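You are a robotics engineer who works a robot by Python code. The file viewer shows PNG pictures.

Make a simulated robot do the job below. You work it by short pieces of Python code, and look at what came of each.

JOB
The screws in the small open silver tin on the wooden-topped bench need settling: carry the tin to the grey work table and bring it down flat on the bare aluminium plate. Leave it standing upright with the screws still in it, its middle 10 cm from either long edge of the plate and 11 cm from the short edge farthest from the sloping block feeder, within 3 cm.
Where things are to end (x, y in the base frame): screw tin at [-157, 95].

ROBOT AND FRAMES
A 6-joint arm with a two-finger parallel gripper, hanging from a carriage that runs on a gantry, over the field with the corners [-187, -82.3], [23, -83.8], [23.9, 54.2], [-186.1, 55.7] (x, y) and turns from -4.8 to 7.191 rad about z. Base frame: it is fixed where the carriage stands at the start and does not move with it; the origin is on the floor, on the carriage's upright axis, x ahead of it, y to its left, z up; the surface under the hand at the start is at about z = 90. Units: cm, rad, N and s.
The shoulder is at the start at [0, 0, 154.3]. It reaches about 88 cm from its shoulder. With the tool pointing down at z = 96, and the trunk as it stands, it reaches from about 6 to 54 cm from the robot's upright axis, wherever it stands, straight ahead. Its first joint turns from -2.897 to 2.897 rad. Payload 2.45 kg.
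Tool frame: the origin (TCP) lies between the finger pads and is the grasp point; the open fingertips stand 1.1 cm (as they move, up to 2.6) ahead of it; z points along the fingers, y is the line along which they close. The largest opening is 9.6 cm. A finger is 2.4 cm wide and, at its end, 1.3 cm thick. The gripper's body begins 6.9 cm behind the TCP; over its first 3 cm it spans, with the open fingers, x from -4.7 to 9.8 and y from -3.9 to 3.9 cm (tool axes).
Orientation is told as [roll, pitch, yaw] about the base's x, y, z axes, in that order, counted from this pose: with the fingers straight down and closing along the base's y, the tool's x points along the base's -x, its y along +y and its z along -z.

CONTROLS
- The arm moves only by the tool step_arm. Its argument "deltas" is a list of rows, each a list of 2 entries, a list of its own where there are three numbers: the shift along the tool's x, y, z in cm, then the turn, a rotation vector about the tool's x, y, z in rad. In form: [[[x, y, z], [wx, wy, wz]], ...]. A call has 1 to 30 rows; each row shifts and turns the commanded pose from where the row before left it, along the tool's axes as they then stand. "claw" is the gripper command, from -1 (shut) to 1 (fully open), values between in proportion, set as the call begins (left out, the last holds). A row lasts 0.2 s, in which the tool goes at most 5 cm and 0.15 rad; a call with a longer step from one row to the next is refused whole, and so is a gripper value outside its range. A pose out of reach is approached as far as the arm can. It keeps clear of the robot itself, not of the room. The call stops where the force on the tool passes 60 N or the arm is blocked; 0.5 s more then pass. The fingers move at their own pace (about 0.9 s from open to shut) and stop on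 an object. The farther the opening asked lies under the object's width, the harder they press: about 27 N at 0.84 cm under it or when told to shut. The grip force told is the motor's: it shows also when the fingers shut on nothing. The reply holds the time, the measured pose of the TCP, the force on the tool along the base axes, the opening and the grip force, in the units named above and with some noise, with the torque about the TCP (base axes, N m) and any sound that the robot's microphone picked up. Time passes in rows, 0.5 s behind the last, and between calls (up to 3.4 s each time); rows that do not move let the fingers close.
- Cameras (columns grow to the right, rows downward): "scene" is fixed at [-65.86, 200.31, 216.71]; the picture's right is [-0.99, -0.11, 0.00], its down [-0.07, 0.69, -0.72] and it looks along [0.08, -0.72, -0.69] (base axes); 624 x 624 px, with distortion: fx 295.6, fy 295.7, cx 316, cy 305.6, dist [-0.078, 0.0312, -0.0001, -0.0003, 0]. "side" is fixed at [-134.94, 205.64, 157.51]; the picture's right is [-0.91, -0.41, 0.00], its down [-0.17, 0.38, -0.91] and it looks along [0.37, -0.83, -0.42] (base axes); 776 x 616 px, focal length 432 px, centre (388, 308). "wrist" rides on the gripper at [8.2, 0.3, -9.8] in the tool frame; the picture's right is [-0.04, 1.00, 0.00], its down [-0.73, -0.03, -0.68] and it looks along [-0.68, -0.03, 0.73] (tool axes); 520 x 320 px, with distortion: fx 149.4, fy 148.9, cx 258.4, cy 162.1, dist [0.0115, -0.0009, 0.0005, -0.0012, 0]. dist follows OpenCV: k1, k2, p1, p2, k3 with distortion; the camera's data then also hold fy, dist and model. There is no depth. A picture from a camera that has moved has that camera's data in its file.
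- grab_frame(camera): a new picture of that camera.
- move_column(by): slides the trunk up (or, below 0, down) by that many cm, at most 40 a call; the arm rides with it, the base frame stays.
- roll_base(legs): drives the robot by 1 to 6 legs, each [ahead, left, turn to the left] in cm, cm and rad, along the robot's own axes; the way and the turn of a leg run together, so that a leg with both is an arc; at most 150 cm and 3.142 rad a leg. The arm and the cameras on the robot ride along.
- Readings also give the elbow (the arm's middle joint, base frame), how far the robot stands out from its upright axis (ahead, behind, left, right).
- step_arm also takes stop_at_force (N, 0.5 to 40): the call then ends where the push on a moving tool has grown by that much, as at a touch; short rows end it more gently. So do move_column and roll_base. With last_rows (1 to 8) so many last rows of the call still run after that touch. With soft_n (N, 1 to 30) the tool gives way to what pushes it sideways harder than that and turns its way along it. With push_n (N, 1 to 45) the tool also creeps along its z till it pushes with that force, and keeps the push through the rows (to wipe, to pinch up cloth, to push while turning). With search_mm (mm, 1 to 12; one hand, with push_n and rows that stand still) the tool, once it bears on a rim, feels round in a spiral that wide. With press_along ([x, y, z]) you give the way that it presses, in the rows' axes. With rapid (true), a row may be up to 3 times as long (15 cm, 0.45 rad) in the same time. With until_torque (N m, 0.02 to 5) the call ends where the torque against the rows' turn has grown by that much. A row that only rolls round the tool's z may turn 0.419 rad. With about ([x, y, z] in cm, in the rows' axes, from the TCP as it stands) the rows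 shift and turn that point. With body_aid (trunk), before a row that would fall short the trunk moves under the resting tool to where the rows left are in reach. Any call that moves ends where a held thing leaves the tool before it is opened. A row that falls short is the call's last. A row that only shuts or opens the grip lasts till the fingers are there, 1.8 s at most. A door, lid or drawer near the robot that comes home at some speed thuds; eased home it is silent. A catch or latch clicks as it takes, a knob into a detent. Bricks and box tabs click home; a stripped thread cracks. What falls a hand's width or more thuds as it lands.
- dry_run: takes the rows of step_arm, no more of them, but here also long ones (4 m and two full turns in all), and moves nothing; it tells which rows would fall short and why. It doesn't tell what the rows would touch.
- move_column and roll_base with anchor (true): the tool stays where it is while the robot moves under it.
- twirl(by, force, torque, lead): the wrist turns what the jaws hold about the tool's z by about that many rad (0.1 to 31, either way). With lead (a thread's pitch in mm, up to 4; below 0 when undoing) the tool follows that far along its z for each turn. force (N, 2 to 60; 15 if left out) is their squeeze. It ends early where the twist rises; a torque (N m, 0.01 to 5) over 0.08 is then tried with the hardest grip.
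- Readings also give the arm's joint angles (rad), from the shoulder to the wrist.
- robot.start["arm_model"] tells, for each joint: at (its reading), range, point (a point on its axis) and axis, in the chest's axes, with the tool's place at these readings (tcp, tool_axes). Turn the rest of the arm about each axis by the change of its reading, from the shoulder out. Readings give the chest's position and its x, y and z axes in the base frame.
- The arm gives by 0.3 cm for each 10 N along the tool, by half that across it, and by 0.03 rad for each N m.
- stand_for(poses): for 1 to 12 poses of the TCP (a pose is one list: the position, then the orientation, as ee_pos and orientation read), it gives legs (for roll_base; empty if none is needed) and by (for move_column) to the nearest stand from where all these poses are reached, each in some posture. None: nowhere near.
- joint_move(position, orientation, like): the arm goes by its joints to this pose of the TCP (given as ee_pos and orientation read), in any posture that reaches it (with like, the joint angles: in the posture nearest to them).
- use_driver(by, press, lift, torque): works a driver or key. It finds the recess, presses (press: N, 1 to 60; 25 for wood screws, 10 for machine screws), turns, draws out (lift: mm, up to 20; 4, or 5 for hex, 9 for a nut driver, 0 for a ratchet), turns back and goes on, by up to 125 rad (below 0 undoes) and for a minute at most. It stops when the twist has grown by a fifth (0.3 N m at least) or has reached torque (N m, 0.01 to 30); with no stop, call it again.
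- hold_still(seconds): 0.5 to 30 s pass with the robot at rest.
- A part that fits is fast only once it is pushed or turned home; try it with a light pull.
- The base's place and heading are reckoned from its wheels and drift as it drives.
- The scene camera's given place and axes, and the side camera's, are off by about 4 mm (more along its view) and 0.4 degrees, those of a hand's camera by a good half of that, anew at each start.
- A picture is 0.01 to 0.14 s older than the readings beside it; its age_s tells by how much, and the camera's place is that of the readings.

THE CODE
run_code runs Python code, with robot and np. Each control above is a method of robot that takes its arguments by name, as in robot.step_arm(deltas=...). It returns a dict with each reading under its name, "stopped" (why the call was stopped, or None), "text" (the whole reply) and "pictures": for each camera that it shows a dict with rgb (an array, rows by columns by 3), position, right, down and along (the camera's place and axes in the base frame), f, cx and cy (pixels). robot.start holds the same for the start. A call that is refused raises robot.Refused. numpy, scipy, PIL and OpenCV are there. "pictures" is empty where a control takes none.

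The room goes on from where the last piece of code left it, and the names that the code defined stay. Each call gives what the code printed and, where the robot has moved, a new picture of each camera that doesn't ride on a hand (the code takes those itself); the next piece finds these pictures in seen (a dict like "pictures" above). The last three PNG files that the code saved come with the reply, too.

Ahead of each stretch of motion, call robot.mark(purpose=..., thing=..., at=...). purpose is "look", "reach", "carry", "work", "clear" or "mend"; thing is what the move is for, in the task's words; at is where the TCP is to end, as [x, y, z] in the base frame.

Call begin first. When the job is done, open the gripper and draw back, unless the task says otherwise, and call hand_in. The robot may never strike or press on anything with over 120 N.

Request:
begin()

```text
The code runs in /workdir/runs/start0.
time_s: 0.0
ee_pos: [22.29, 44.8, 112.59]
orientation: [0.0, 0.0, 0.0]
ft_force: [-0.3, 0.7, -0.4]
wrist_torque: [0.0, -0.01, 0.0]
grip_width: 9.61
finger_force: 0.1
joint angles: [-1.11, 0.524, 0.0, 1.477, 0.0, -2.0, 1.11]
elbow: [9.26, 18.67, 125.32]
trunk travel left (down, up): [-49.6, 10.6]
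robot x, y, heading: [0.56, -0.18, 0.002]
stands out: [33.0, 9.4, 51.8, 9.4]
chest position: [-0.03, 0.1, 154.18]
chest axes: [[1.0, 0.0, 0.0], [0.0, 1.0, 0.0], [0.0, 0.0, 1.0]]
at 0 s; pictures: scene, side
```

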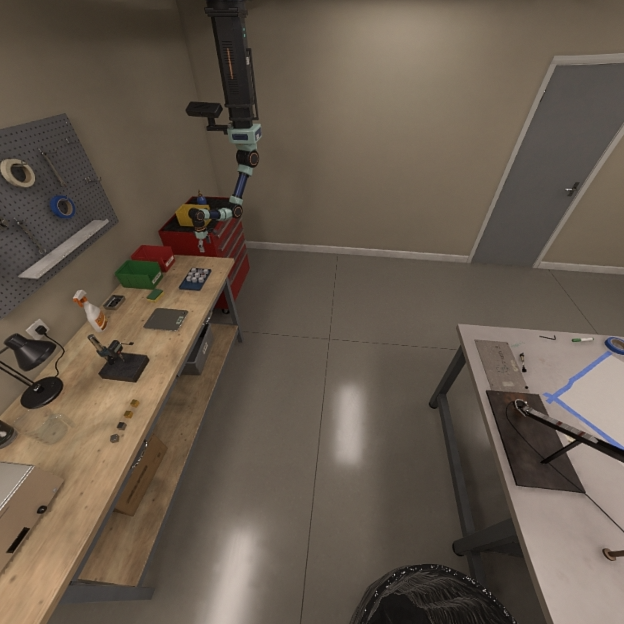

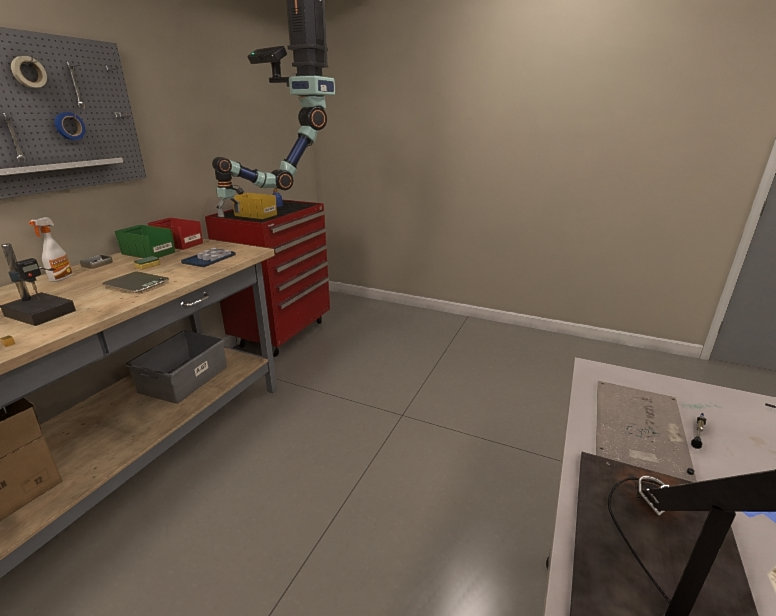

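```python
from PIL import Image
import cv2
s=robot.start
print(s.keys()); print(s['arm_model'])
P=s['pictures']
for k,v in P.items(): print(k,{a:b for a,b in v.items() if a!='rgb'})
def crop(p,box,sc,name):
    im=Image.fromarray(np.asarray(p['rgb']).astype(np.uint8)).crop(box)
    im.resize((im.width*sc,im.height*sc),Image.BICUBIC).save(name)
w=robot.grab_frame(camera='wrist')
print(w.keys()); W0=w['pictures']['wrist']; print({a:b for a,b in W0.items() if a!='rgb'})
crop(W0,(0,0,520,320),2,'w.png')
crop(P['scene'],(60,210,260,410),5,'a.png')
crop(P['side'],(0,170,280,350),4,'b.png')
```

```text
dict_keys(['stopped', 'text', 'time_s', 'ee_pos', 'orientation', 'ft_force', 'wrist_torque', 'grip_width', 'finger_force', 'joint angles', 'elbow', 'trunk travel left (down, up)', 'robot x, y, heading', 'stands out', 'chest position', 'chest axes', 'pictures', 'arm_model'])
{'at': [-1.1109, 0.5236, 0.0, 1.47602, 0.0, -1.9998, 1.1109], 'range': [[-2.86234, 2.86234], [-1.15192, 2.16421], [0.0, 0.0], [0.03491, 2.56563], [-2.86234, 2.86234], [-2.00713, 0.95993], [-3.00197, 3.00197]], 'point': [[0.0, 0.0, 10.09], [0.0, 0.0, 0.0], [2.36, 4.76, -9.19], [9.26, 18.69, -28.83], [13.86, 27.98, -28.1], [22.2, 44.82, -19.5], [22.2, 44.82, -26.5]], 'axis': [[0.0, 0.0, -1.0], [0.8961, -0.4439, 0.0], [0.0, 0.0, 0.0], [0.8961, -0.4439, 0.0], [0.4036, 0.8149, 0.4159], [0.8961, -0.4439, 0.0], [0.0, 0.0, -1.0]], 'slides': [False, False, False, False, False, False, False], 'tcp': [22.2, 44.82, -41.66], 'tool_axes': [[-1.0, 0.0, 0.0], [0.0, 1.0, 0.0], [0.0, 0.0, -1.0]]}
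scene {'position': array([-65.86, 200.31, 216.71]), 'right': array([-0.9944, -0.1056,  0.    ]), 'down': array([-0.0733,  0.6909, -0.7192]), 'along': array([ 0.0759, -0.7152, -0.6948]), 'f': 295.6, 'cx': 316.0, 'cy': 305.6, 'fy': 295.7, 'dist': array([-0.078 ,  0.0312, -0.0001, -0.0003,  0.    ]), 'model': 'radial', 'age_s': 0.098}
wrist {'position': array([ 14.09,  45.18, 122.29]), 'right': array([ 0.04  ,  0.9992, -0.0011]), 'down': array([ 0.7341, -0.0286,  0.6785]), 'along': array([ 0.6778, -0.028 , -0.7347]), 'f': 149.4, 'cx': 258.4, 'cy': 162.1, 'fy': 148.9, 'dist': array([ 0.0115, -0.0009,  0.0005, -0.0012,  0.    ]), 'model': 'radial', 'age_s': 0.035}
side {'position': array([-134.94,  205.64,  157.51]), 'right': array([-0.9124, -0.4094,  0.    ]), 'down': array([-0.1704,  0.3799, -0.9092]), 'along': array([ 0.3722, -0.8295, -0.4164]), 'f': 431.7, 'cx': 388.0, 'cy': 308.0, 'age_s': 0.103}
dict_keys(['stopped', 'text', 'taken', 'pictures'])
{'position': array([ 14.09,  45.18, 122.29]), 'right': array([ 0.04  ,  0.9992, -0.0011]), 'down': array([ 0.7341, -0.0286,  0.6785]), 'along': array([ 0.6778, -0.028 , -0.7347]), 'f': 149.4, 'cx': 258.4, 'cy': 162.1, 'fy': 148.9, 'dist': array([ 0.0115, -0.0009,  0.0005, -0.0012,  0.    ]), 'model': 'radial', 'age_s': 0.035}
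at 0 s; pictures: w.png, a.png, b.png
```

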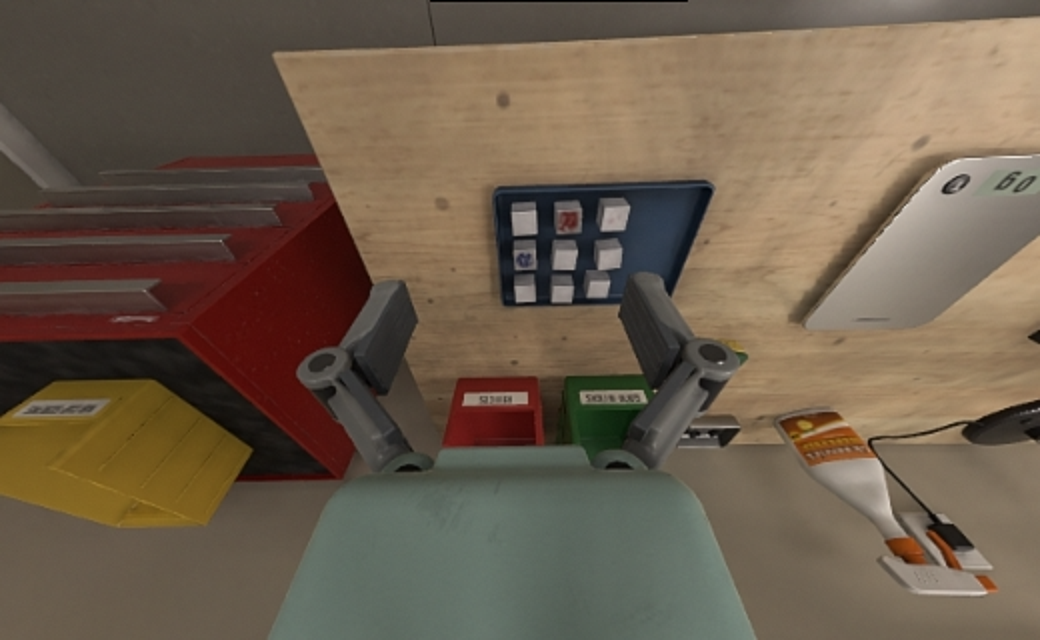

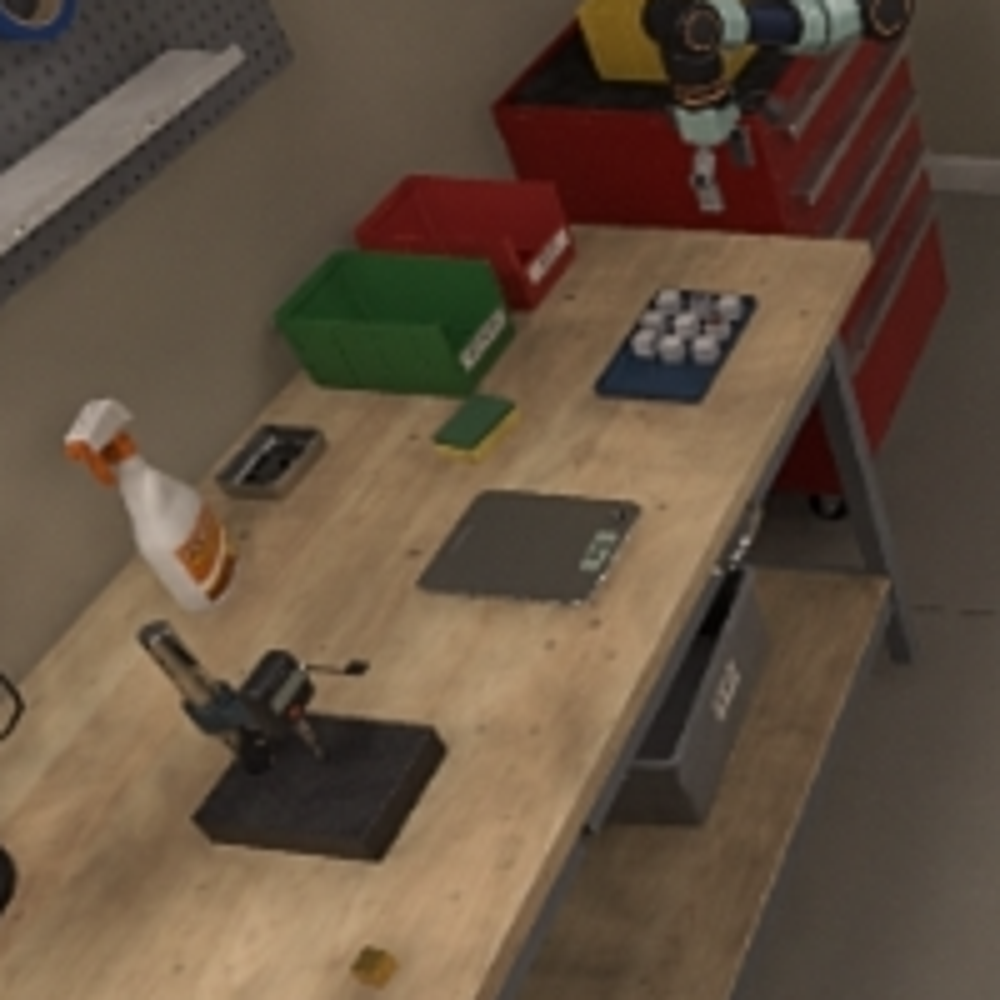

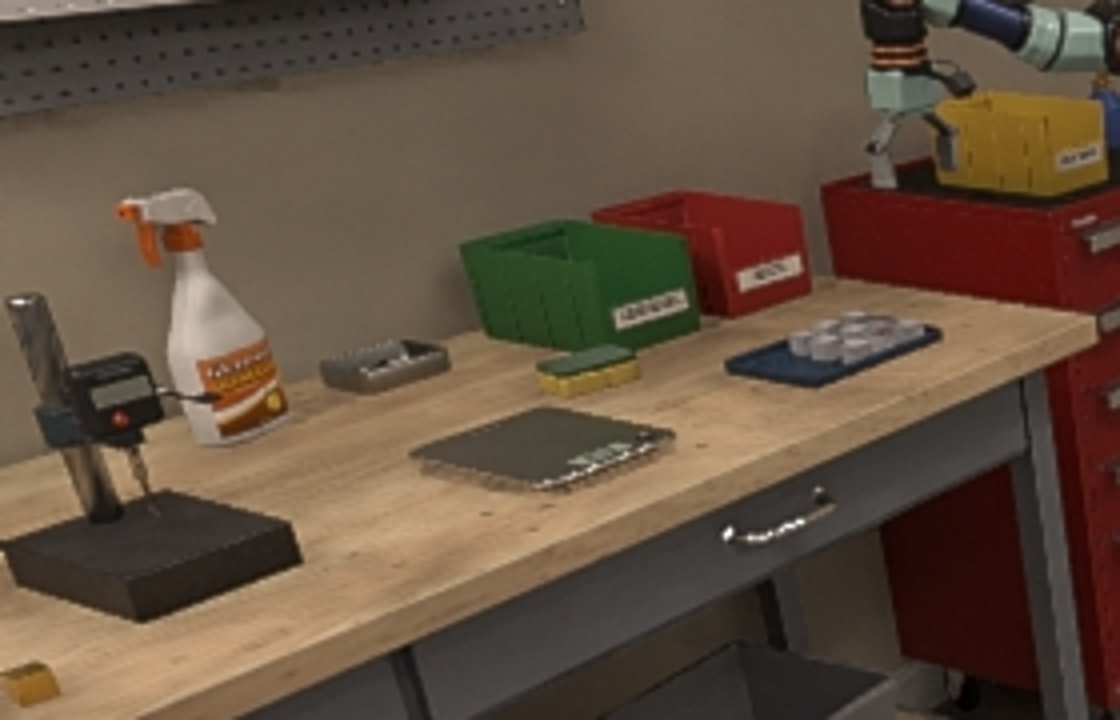

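```python
def ray(p,u,v):
    K=np.array([[p['f'],0,p['cx']],[0,p.get('fy',p['f']),p['cy']],[0,0,1.]])
    d=np.array(p.get('dist',np.zeros(5)),float)
    x,y=cv2.undistortPointsIter(np.array([[[u,v]]],float),K,d,None,None,(3,50,1e-9))[0,0]
    r=x*p['right']+y*p['down']+p['along']
    return np.array(p['position']),r/np.linalg.norm(r)
def onz(p,u,v,z):
    o,r=ray(p,u,v); return o+r*(z-o[2])/r[2]
def proj(p,X):
    X=np.atleast_2d(np.array(X,float))-p['position']
    c=np.stack([X@p['right'],X@p['down'],X@p['along']],1)
    K=np.array([[p['f'],0,p['cx']],[0,p.get('fy',p['f']),p['cy']],[0,0,1.]])
    d=np.array(p.get('dist',np.zeros(5)),float)
    return cv2.projectPoints(c,np.zeros(3),np.zeros(3),K,d)[0][:,0]
def tri(*a):
    A=np.zeros((3,3));b=np.zeros(3);R=[]
    for p,u,v in a:
        o,r=ray(p,u,v);M=np.eye(3)-np.outer(r,r);A+=M;b+=M@o;R.append((o,M))
    X=np.linalg.solve(A,b)
    return X.round(2),[round(float(np.linalg.norm(M@(X-o))),2) for o,M in R]
np.set_printoptions(precision=3,suppress=True)
S,D=P['scene'],P['side']
crop(S,(95,285,135,320),24,'a.png')
crop(D,(72,245,122,277),20,'b.png')
crop(S,(450,310,624,510),5,'c.png')
```

```text
at 0 s; pictures: a.png, b.png, c.png
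```

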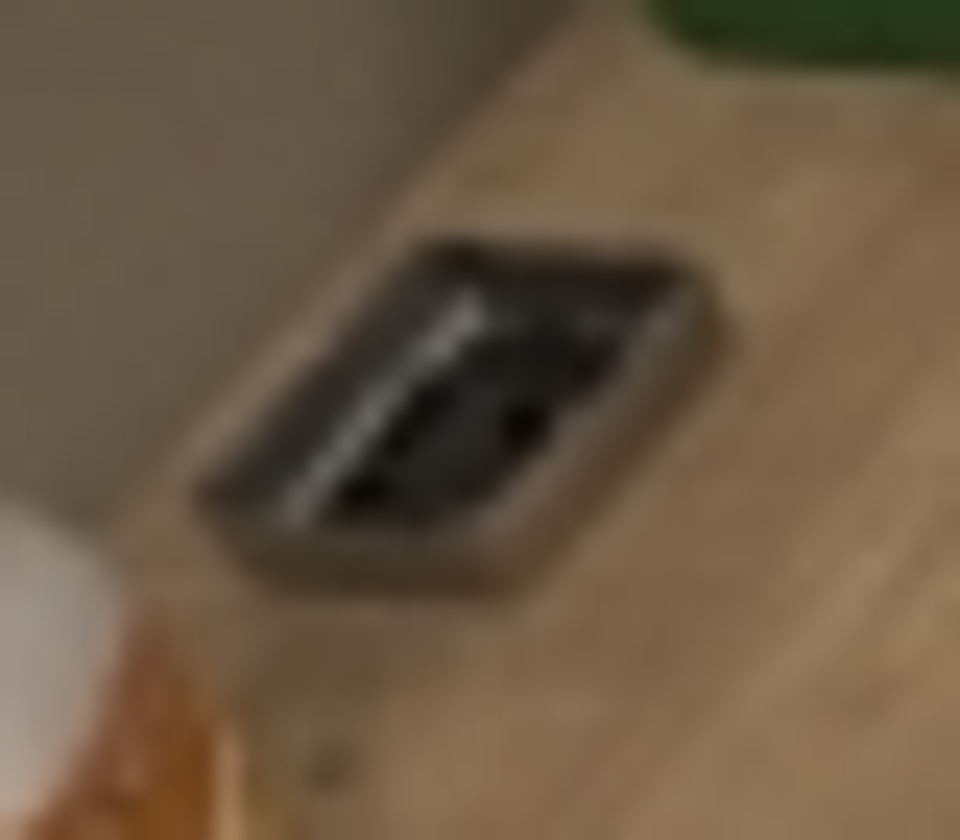

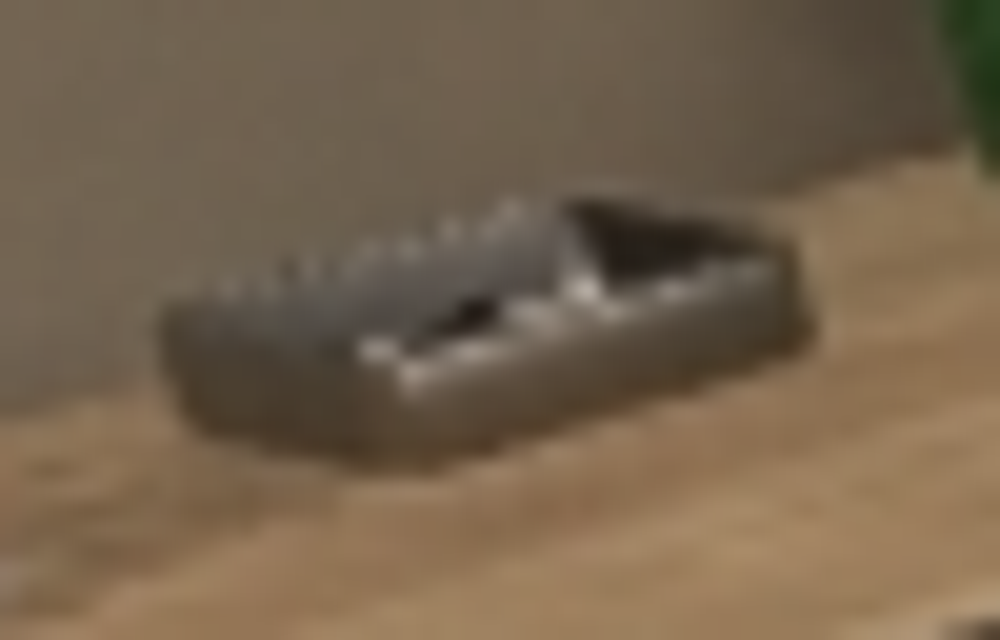

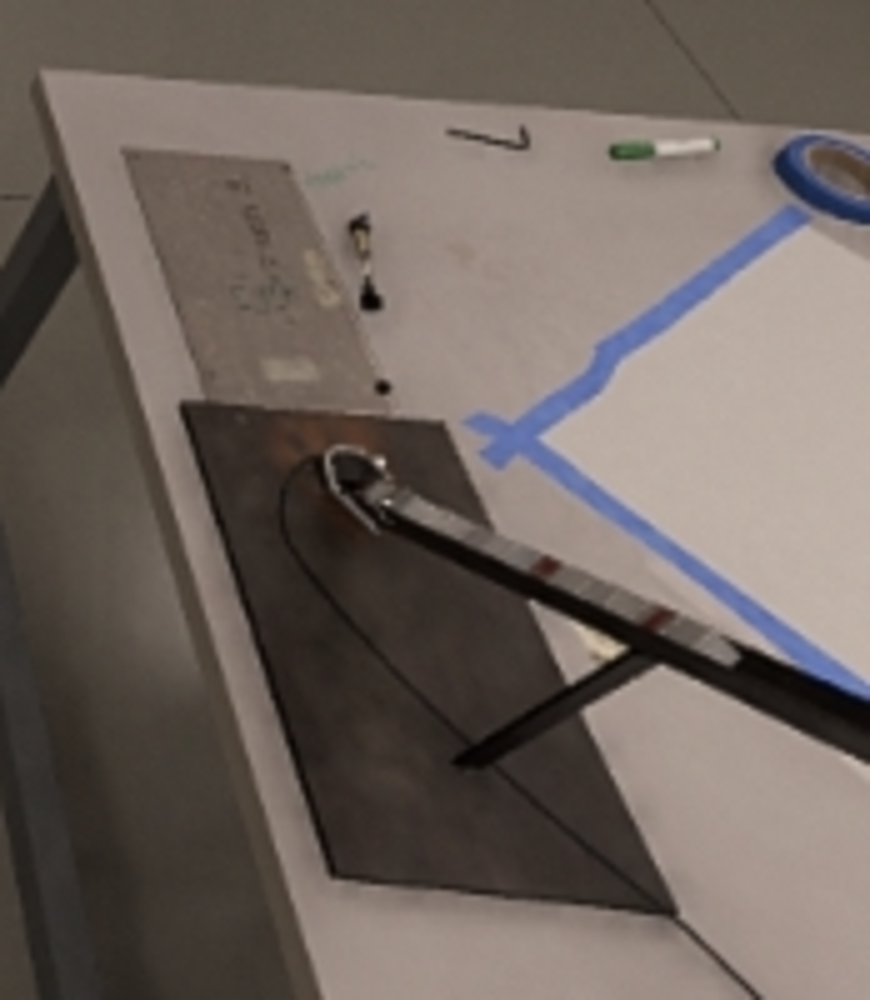

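```python
def cp(box,sc,u,v): return box[0]+u/sc-.5, box[1]+v/sc-.5
a=lambda u,v:(S,*cp((95,285),24,u,v)); b=lambda u,v:(D,*cp((72,245),20,u,v))
for n,pa,pb in [('back -y',(435,235),(560,190)),('front -y',(710,262),(800,250)),('front +y',(485,535),(400,370)),('back +y',(185,500),(150,305))]:
    print(n,tri(a(*pa),b(*pb)), onz(*a(*pa),92.7),onz(*b(*pb),92.7))
a=lambda u,v:(S,*cp((60,210),5,u,v)); b=lambda u,v:(D,*cp((0,170),4,u,v)); c=lambda u,v:(W0,*cp((0,0),2,u,v))
print('bench corner',tri(a(868,243),b(1097,317),c(274,53)))
print('tray',tri(a(700,402),b(820,381),c(714,182)),tri(a(595,393),b(724,365),c(668,303)))
print('spray top',tri(a(100,410),b(170,193),c(935,590)))
print('spray base',tri(a(205,590),b(240,425)))
print('green top corners',tri(a(277,318),b(460,245)),tri(a(335,253),b(568,220)),tri(a(440,327),b(592,262)))
print('gauge top',tri(a(155,630),b(24,298)))
print('sponge',tri(a(477,420),b(588,359)))
print('shelf end',tri((S,106,219),(D,121,159)))
print('pegboard corner',tri((S,118,222),(D,146,177)))
crop(D,(560,340,776,540),5,'b.png')
crop(W0,(320,180,400,240),12,'a.png')
```

```text
back -y (array([80.25, 76.12, 92.61]), [0.08, 0.08]) [80.151 76.111 92.7  ] [79.885 76.431 92.7  ]
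front -y (array([72.73, 75.47, 91.82]), [0.01, 0.01]) [71.746 76.343 92.7  ] [69.924 77.24  92.7  ]
front +y (array([72.7 , 85.79, 91.77]), [0.22, 0.22]) [71.661 86.907 92.7  ] [69.916 87.17  92.7  ]
back +y (array([80.97, 86.1 , 92.4 ]), [0.14, 0.14]) [80.604 86.548 92.7  ] [80.074 86.446 92.7  ]
bench corner (array([14.09, 25.57, 89.74]), [0.89, 0.58, 0.4])
tray (array([24.71, 63.97, 90.95]), [0.72, 0.62, 0.23]) (array([39.8 , 64.01, 91.  ]), [0.4, 0.38, 0.15])
spray top (array([ 71.6 , 100.19, 116.45]), [0.36, 0.13, 0.34])
spray base (array([ 72.26, 101.48,  90.47]), [0.69, 0.69])
green top corners (array([ 80.89,  65.27, 101.66]), [0.06, 0.06]) (array([ 82.54,  49.06, 100.86]), [0.51, 0.51]) (array([ 57.42,  65.05, 101.88]), [0.21, 0.21])
gauge top (array([ 47.05, 126.61, 115.03]), [0.08, 0.08])
sponge (array([52.5 , 71.98, 92.29]), [0.05, 0.05])
shelf end (array([ 75.37,  56.24, 135.8 ]), [0.07, 0.07])
pegboard corner (array([ 84.17,  38.64, 124.39]), [0.51, 0.51])
at 0 s; pictures: b.png, a.png
```

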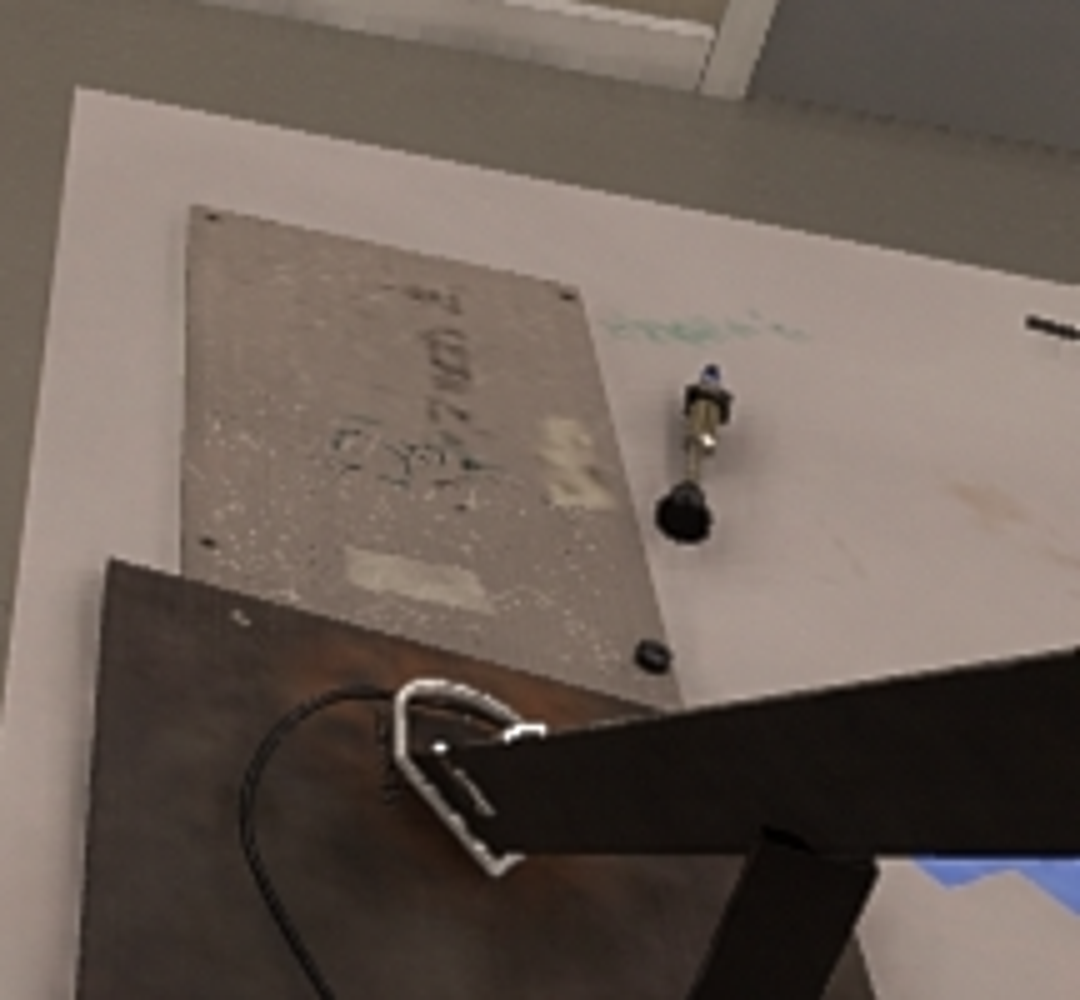

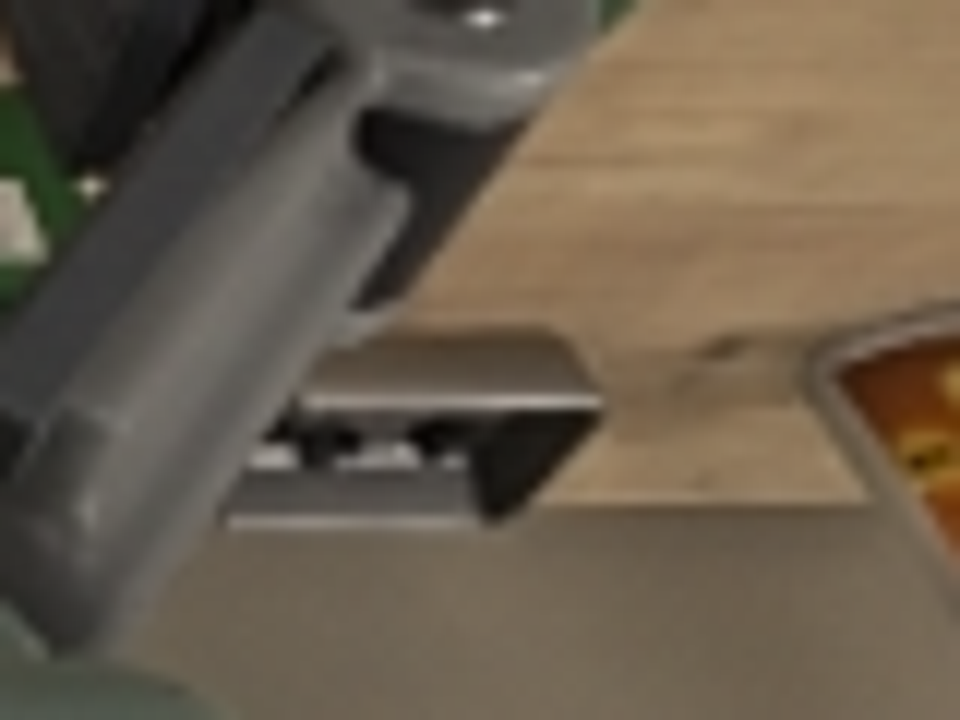

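```python
a=lambda u,v:(S,*cp((450,310),5,u,v)); b=lambda u,v:(D,*cp((560,340),5,u,v))
print('table corner',tri(a(40,70),b(76,87)))
print('plate',tri(a(123,149),b(190,205)),tri(a(291,161),b(580,287)))
print('bolt',tri(a(383,387),b(653,656)))
print('feeder base',tri(a(182,402),b(108,559)))
print('feeder tip',tri(a(345,448),b(430,684)))
print('knob',tri(a(371,297),b(684,517)),tri(a(359,222),b(708,395)))
for z in (75,76): print(onz(*a(123,149),z),onz(*a(291,161),z),onz(*a(203,401),z),onz(*a(398,415),z),'\n',onz(*b(190,205),z),onz(*b(580,287),z),onz(*b(183,572),z),onz(*b(683,705),z))
# bench back edge
c=lambda u,v:(W0,*cp((320,180),12,u,v))
print('back edge',onz(*c(700,505),90),onz(S,*cp((95,285),24,400,200),90),onz(D,*cp((72,245),20,850,178),90),onz(D,*cp((72,245),20,50,408),90))
a=lambda u,v:(S,*cp((95,285),24,u,v)); b=lambda u,v:(D,*cp((72,245),20,u,v))
print('tin',tri(a(485,535),b(400,370),c(605,402)),tri(a(185,500),b(150,305),c(500,524)),onz(*c(450,332),90))
# fingers in tool frame
Wt=dict(W0); Wt.update(position=np.array([8.2,.3,-9.8]),right=np.array([-.04,.9992,.001]),down=np.array([-.7341,-.0286,-.6785]),along=np.array([-.6778,-.028,.7347]))
def onx(p,u,v,x):
    o,r=ray(p,u,v); return o+r*(x-o[0])/r[0]
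for uv in [(298,370),(740,357),(322,366),(712,354),(372,288),(404,282),(632,276),(660,278),(408,463),(618,462)]:
    print(uv,onx(Wt,uv[0]/2-.5,uv[1]/2-.5,1.2))
crop(S,(0,90,200,330),4,'a.png');crop(D,(0,0,360,240),3,'b.png')
```

```text
table corner (array([-140.55,   69.72,   83.86]), [0.44, 0.44])
plate (array([-147.4 ,   82.04,   84.19]), [0.43, 0.43]) (array([-167.34,   82.  ,   84.21]), [0.46, 0.46])
bolt (array([-166.44,  112.19,   84.14]), [0.47, 0.47])
feeder base (array([-144.07,  116.19,   84.67]), [0.37, 0.37])
feeder tip (array([-156.34,  122.53,   88.26]), [0.03, 0.03])
knob (array([-169.51,  100.82,   84.01]), [0.34, 0.34]) (array([-171.82,   90.84,   84.67]), [0.5, 0.5])
[-152.562   74.283   75.   ] [-173.8    74.21   75.  ] [-151.793  110.048   75.   ] [-173.091  109.946   75.   ] 
 [-149.322   65.819   75.   ] [-171.918   65.682   75.   ] [-149.216  103.203   75.   ] [-171.667  103.004   75.   ]
[-151.951   75.173   76.   ] [-173.038   75.1     76.   ] [-151.187  110.685   76.   ] [-172.334  110.584   76.   ] 
 [-149.148   67.514   76.   ] [-171.469   67.378   76.   ] [-149.043  104.444   76.   ] [-171.222  104.248   76.   ]
back edge [83.318 97.408 90.   ] [85.247 72.138 90.   ] [82.962 67.285 90.   ] [83.34  87.539 90.   ]
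tin (array([71.11, 86.88, 92.5 ]), [0.54, 0.37, 0.33]) (array([79.64, 86.95, 92.84]), [0.52, 0.23, 0.49]) [70.328 82.902 90.   ]
(298, 370) [ 1.2   -6.726 -3.955]
(740, 357) [ 1.2    6.623 -3.885]
(322, 366) [ 1.2   -6.051 -3.822]
(712, 354) [ 1.2    5.878 -3.742]
(372, 288) [ 1.2   -5.995  0.309]
(404, 282) [ 1.2   -4.773  0.675]
(632, 276) [1.2   4.688 0.57 ]
(660, 278) [1.2   5.745 0.36 ]
(408, 463) [ 1.2   -2.539 -6.848]
(618, 462) [ 1.2    2.299 -6.907]
at 0 s; pictures: a.png, b.png
```

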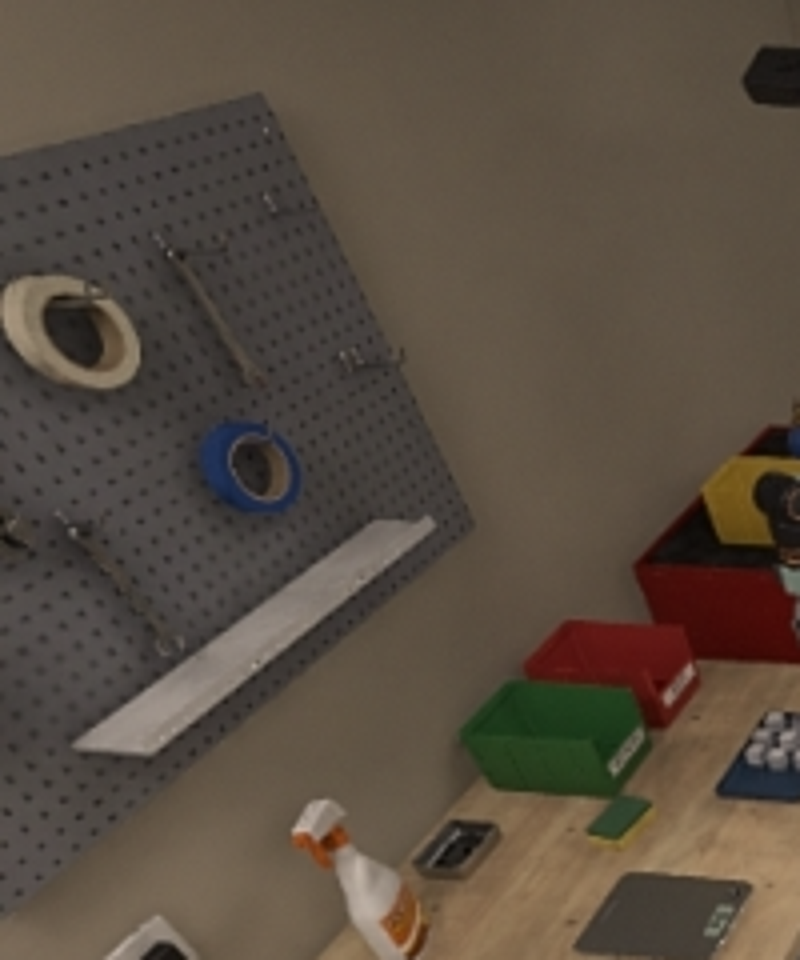

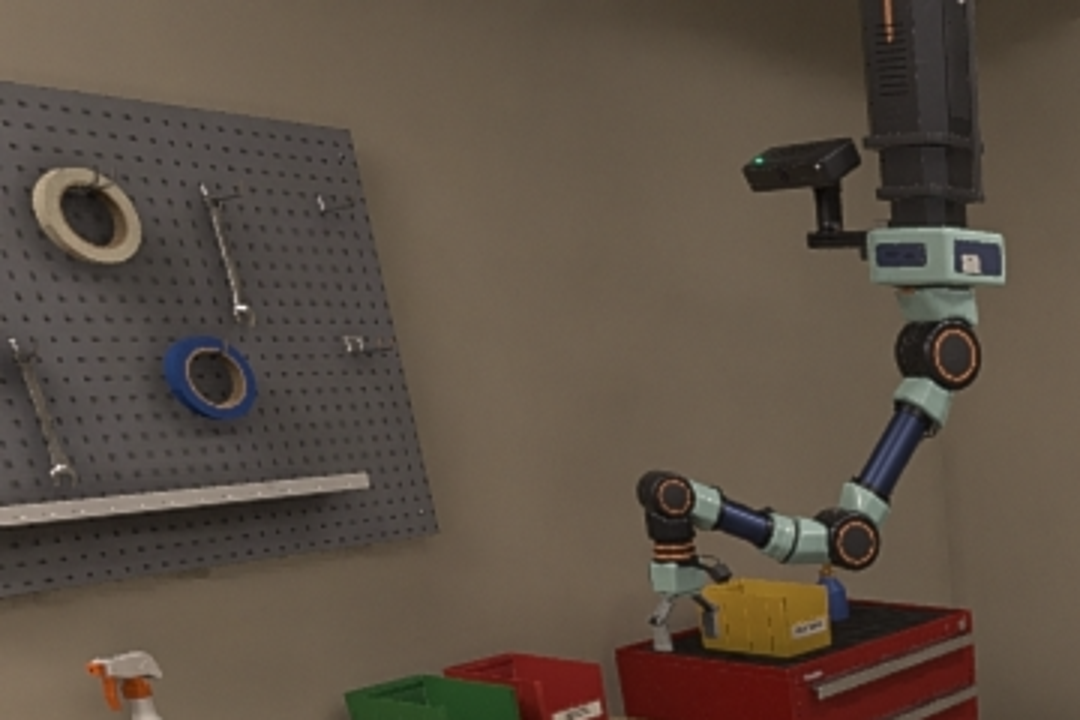

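```python
from scipy.spatial.transform import Rotation as Ro, Slerp
R0=np.diag([-1.,1,-1])
def Rof(o): return Ro.from_euler('xyz',o).as_matrix()@R0
print(robot.stand_for(poses=[[75.3,81.3,92.2,0,0,1.57],[75.3,81.3,100,0,0,1.57]])['text'])
print(robot.stand_for(poses=[[-157,95,87,0,0,1.57],[-157,95,100,0,0,1.57]])['text'])
def leg(cur,tgt):
    th=tgt[2]-cur[2]; d=np.array(tgt[:2])-np.array(cur[:2]); c,s_=np.cos(cur[2]),np.sin(cur[2])
    d=np.array([c*d[0]+s_*d[1],-s_*d[0]+c*d[1]])
    V=np.eye(2) if abs(th)<1e-6 else np.array([[np.sin(th),-(1-np.cos(th))],[1-np.cos(th),np.sin(th)]])/th
    return [*map(float,np.linalg.solve(V,d)),float(th)]
print(leg([0,0,0],[23.3,53.7,-.48]))
a=lambda u,v:(S,*cp((0,90),4,u,v)); b=lambda u,v:(D,*cp((0,0),3,u,v))
print('shelf',tri(a(430,517),b(367,473)),tri(a(436,528),b(369,487)))
print('peg',tri(a(262,93),b(350,129)),tri(a(474,523),b(439,533)))
print('nozzle',tri(a(297,838),b(92,667)),'head back',tri(a(332,803),b(152,656)))
```

```text
legs: [[23.94, 53.93, 0.0]]
by: -20.0
legs: None
by: None
[9.962912659299494, 58.25697896156151, -0.48]
shelf (array([ 73.46,  57.17, 136.69]), [0.28, 0.28]) (array([ 73.87,  56.92, 134.6 ]), [0.09, 0.09])
peg (array([ 83.53,  38.58, 187.01]), [0.26, 0.26]) (array([ 85.61,  37.07, 124.32]), [0.03, 0.03])
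nozzle (array([ 72.11, 104.81, 115.67]), [0.02, 0.02]) head back (array([ 72.57,  97.14, 115.4 ]), [0.29, 0.29])
at 0 s; pictures: scene, side
```

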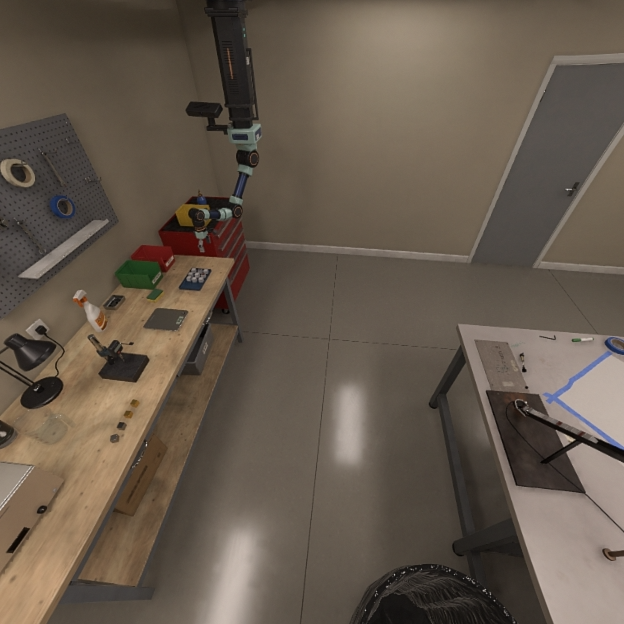

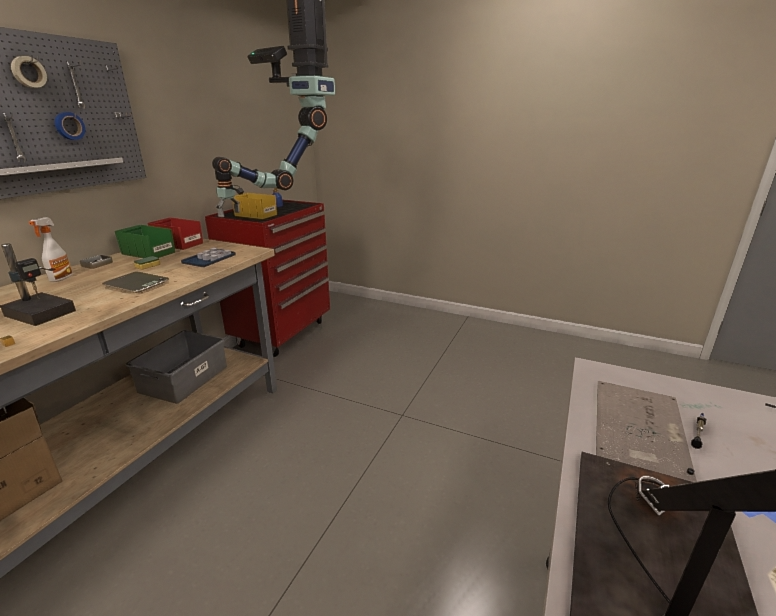

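```python
robot.mark(purpose='reach',thing='screw tin',at=[75.3,81.3,92.2])
r=robot.roll_base(legs=[leg([0,0,0],[23.3,53.6,-.42])]); print(r['text'])
W1=robot.grab_frame(camera='wrist')['pictures']['wrist']; crop(W1,(0,0,520,320),2,'w.png')
```

```text
time_s: 3.4
ee_pos: [61.09, 85.37, 112.57]
orientation: [0.001, 0.0, -0.406]
ft_force: [0.4, -0.4, 0.6]
wrist_torque: [-0.04, -0.03, 0.0]
grip_width: 9.61
finger_force: 0.0
joint angles: [-1.11, 0.524, 0.0, 1.477, 0.0, -2.0, 1.11]
elbow: [38.93, 66.38, 125.26]
trunk travel left (down, up): [-49.6, 10.6]
robot x, y, heading: [22.87, 52.9, -0.407]
stands out: [33.0, 9.4, 51.8, 9.4]
chest position: [22.99, 52.87, 154.22]
chest axes: [[0.9192, -0.3939, 0.0], [0.3939, 0.9192, -0.0001], [0.0001, 0.0, 1.0]]
at 3 s; pictures: scene, side, w.png
```

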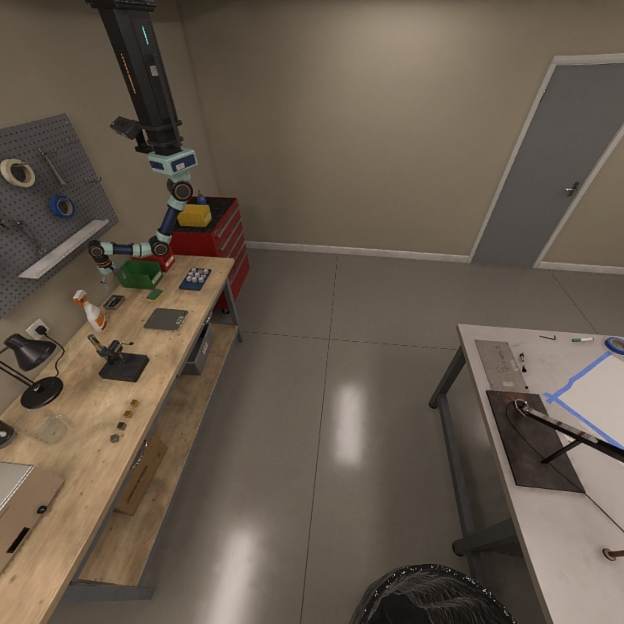

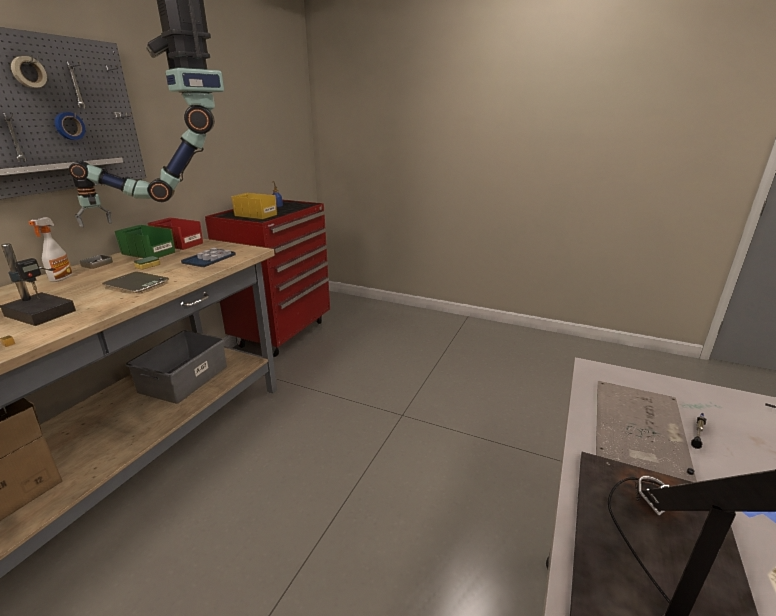

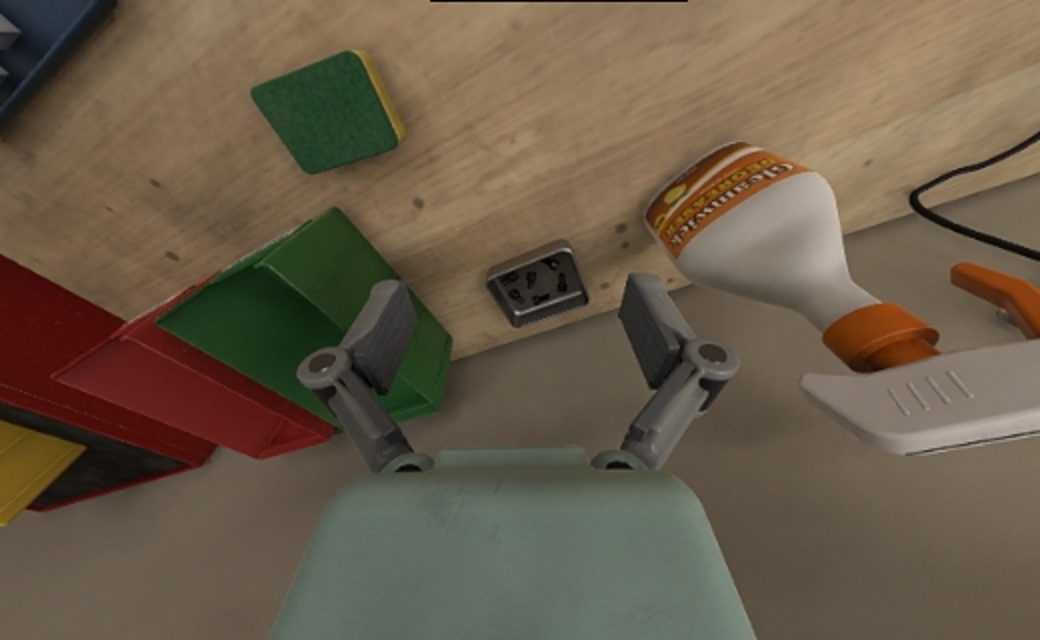

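```python
r=robot.move_column(by=-15); print(r['text'])
W2=robot.grab_frame(camera='wrist')['pictures']['wrist']; crop(W2,(0,0,520,320),2,'w.png')
crop(W1,(235,112,305,172),14,'a.png')
print(proj(W2,[75.3,81.3,92]))
crop(W2,(220,170,330,240),9,'b.png')
```

```text
time_s: 5.8
ee_pos: [61.05, 85.41, 97.68]
orientation: [0.001, 0.0, -0.406]
ft_force: [-0.2, 0.5, 0.8]
wrist_torque: [0.01, 0.05, -0.01]
grip_width: 9.61
finger_force: 0.0
joint angles: [-1.112, 0.524, 0.0, 1.478, 0.0, -2.002, 1.11]
elbow: [38.92, 66.45, 110.43]
trunk travel left (down, up): [-34.6, 25.6]
robot x, y, heading: [22.88, 52.93, -0.407]
stands out: [33.0, 9.4, 51.8, 9.4]
chest position: [22.98, 52.88, 139.23]
chest axes: [[0.9191, -0.394, 0.0], [0.394, 0.9191, 0.0], [0.0, 0.0, 1.0]]
[[271.793 196.728]]
at 6 s; pictures: scene, side, w.png, a.png, b.png
```

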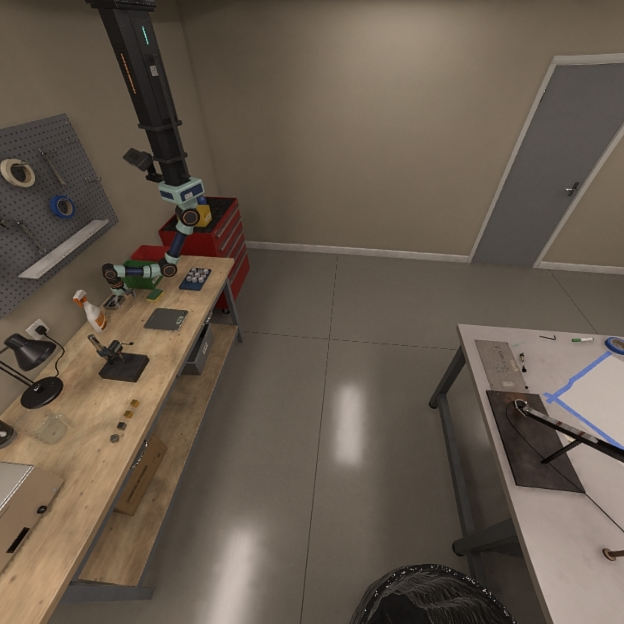

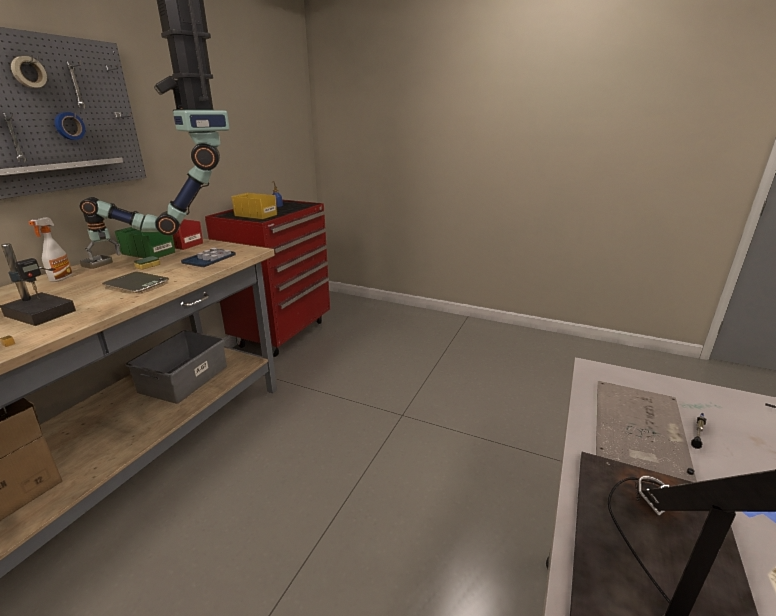

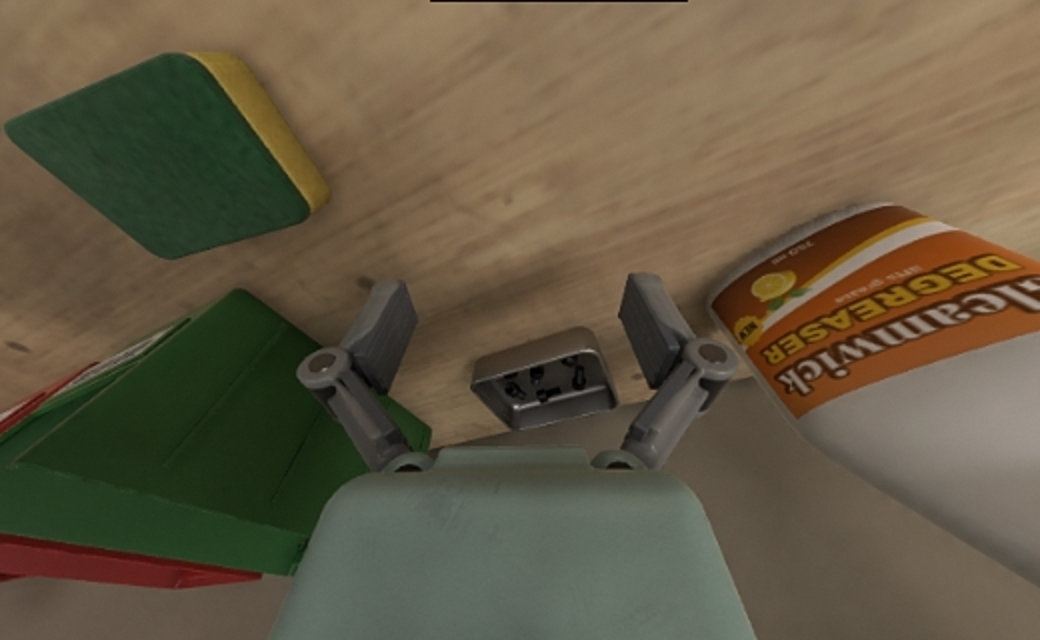

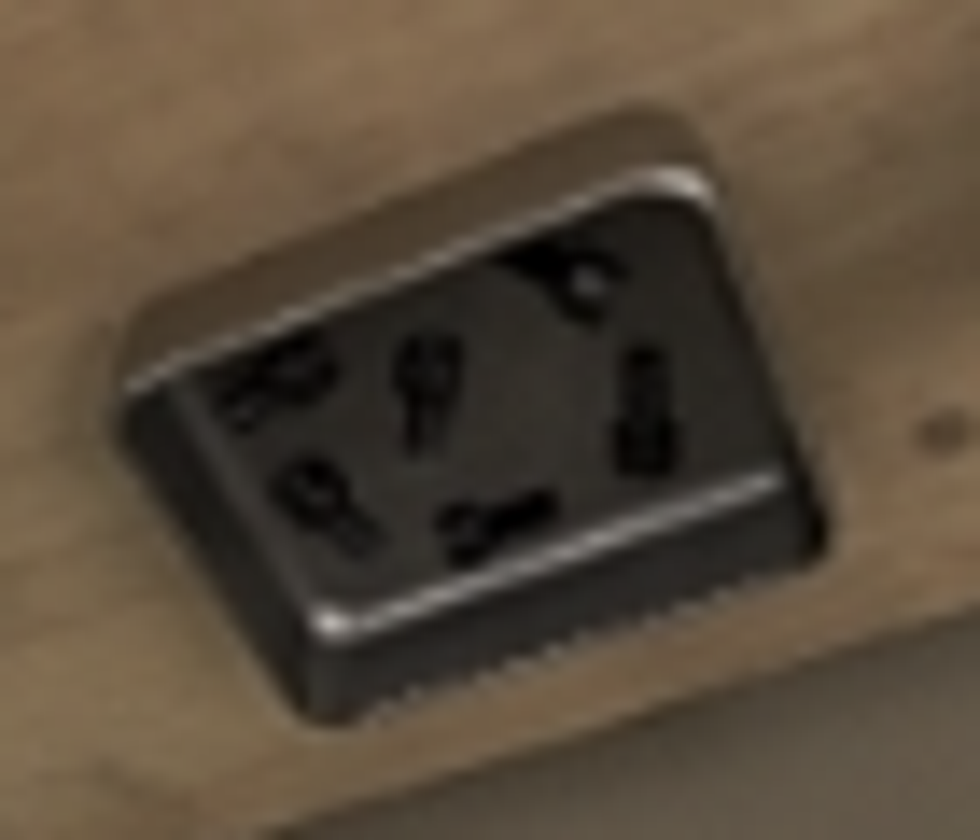

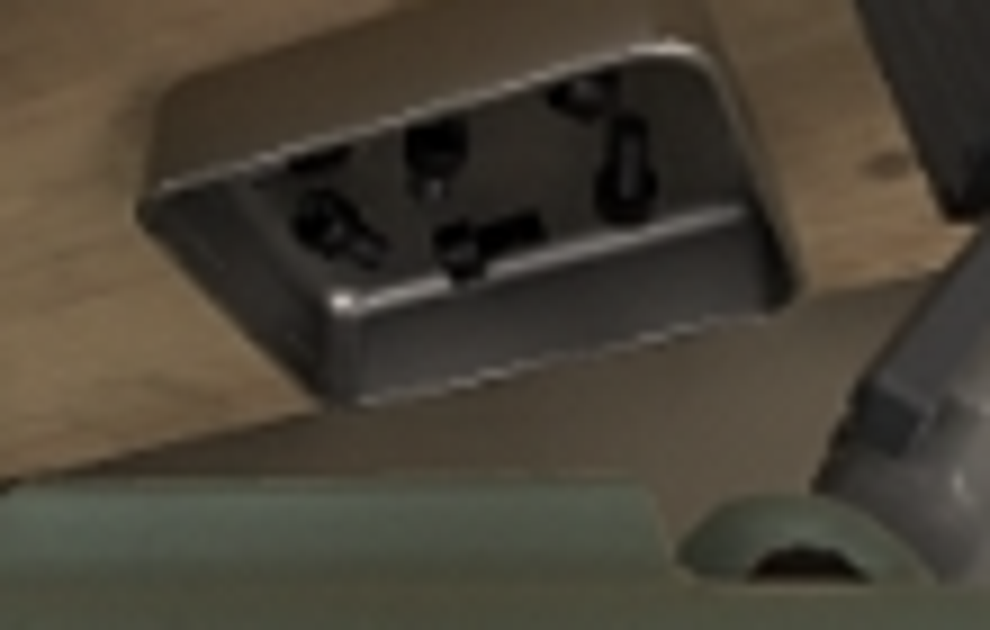

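```python
a=lambda u,v:(W1,*cp((235,112),14,u,v)); b=lambda u,v:(W2,*cp((220,170),9,u,v))
print('knot',tri(a(943,432),b(882,165)))
print('inner corner',tri(a(331,622),b(343,300)))
print('hl',tri(a(680,183),b(672,47)))
from scipy.optimize import least_squares
E={'f':[a(200,356),a(400,273),a(600,192),b(220,170),b(420,113),b(600,60)],
   'b':[a(420,697),a(600,635),a(760,580),b(400,396),b(560,357),b(720,320)],
   'l':[a(150,490),a(270,675),b(180,265),b(290,375)],
   'r':[a(740,270),a(815,470),b(735,110),b(790,245)]}
def res(x):
    cx,cy,z,th,w,l=x; u=np.array([np.cos(th),np.sin(th)]); v=np.array([-u[1],u[0]]); o=[]
    for k,L in E.items():
        for q in L:
            d=onz(*q,z)[:2]-[cx,cy]
            o.append({'f':d@u+w/2,'b':d@u-w/2,'l':d@v+l/2,'r':d@v-l/2}[k])
    return o
f=least_squares(res,[75,81,93,0,8,10]);print(f.x,f.fun)
print('bottom',onz(*a(400,190),90),onz(*b(280,35),90))
c1=lambda u,v:(W1,u/2-.5,v/2-.5);c2=lambda u,v:(W2,u/2-.5,v/2-.5)
print('knots',tri(c1(418,204),c2(365,283)),tri(c1(172,257),c2(17,346)),'bin',tri(c1(335,207),c2(240,288)),tri(c1(259,263),c2(12,465)))
print('bottle',onz(*c2(706,300),90.5),onz(*c1(644,212),90.5))
print('back edge',onz(*c1(480,352),90),onz(*c1(1000,184),90))
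```

```text
knot (array([79.15, 89.24, 89.95]), [0.07, 0.07])
inner corner (array([77.89, 77.22, 90.69]), [0.02, 0.02])
hl (array([70.52, 86.71, 92.72]), [0.04, 0.04])
[74.344 81.8   92.888 -0.005  8.564 10.655] [-0.009 -0.04  -0.035 -0.011  0.045  0.05   0.014  0.001 -0.007  0.048
 -0.027 -0.029 -0.026 -0.063  0.03   0.059 -0.015 -0.051  0.059  0.007]
bottom [70.152 82.195 90.   ] [70.121 79.651 90.   ]
knots (array([60.17, 73.87, 89.74]), [0.04, 0.04]) (array([52.72, 42.84, 89.56]), [0.02, 0.02]) bin (array([56.67, 65.59, 89.74]), [0.09, 0.09]) (array([ 56.21,  65.92, 102.24]), [0.1, 0.1])
bottle [71.429 95.313 90.5  ] [71.043 95.507 90.5  ]
back edge [83.301 67.982 90.   ] [ 83.942 128.371  90.   ]
at 6 s; pictures: none, as the robot has not moved
```

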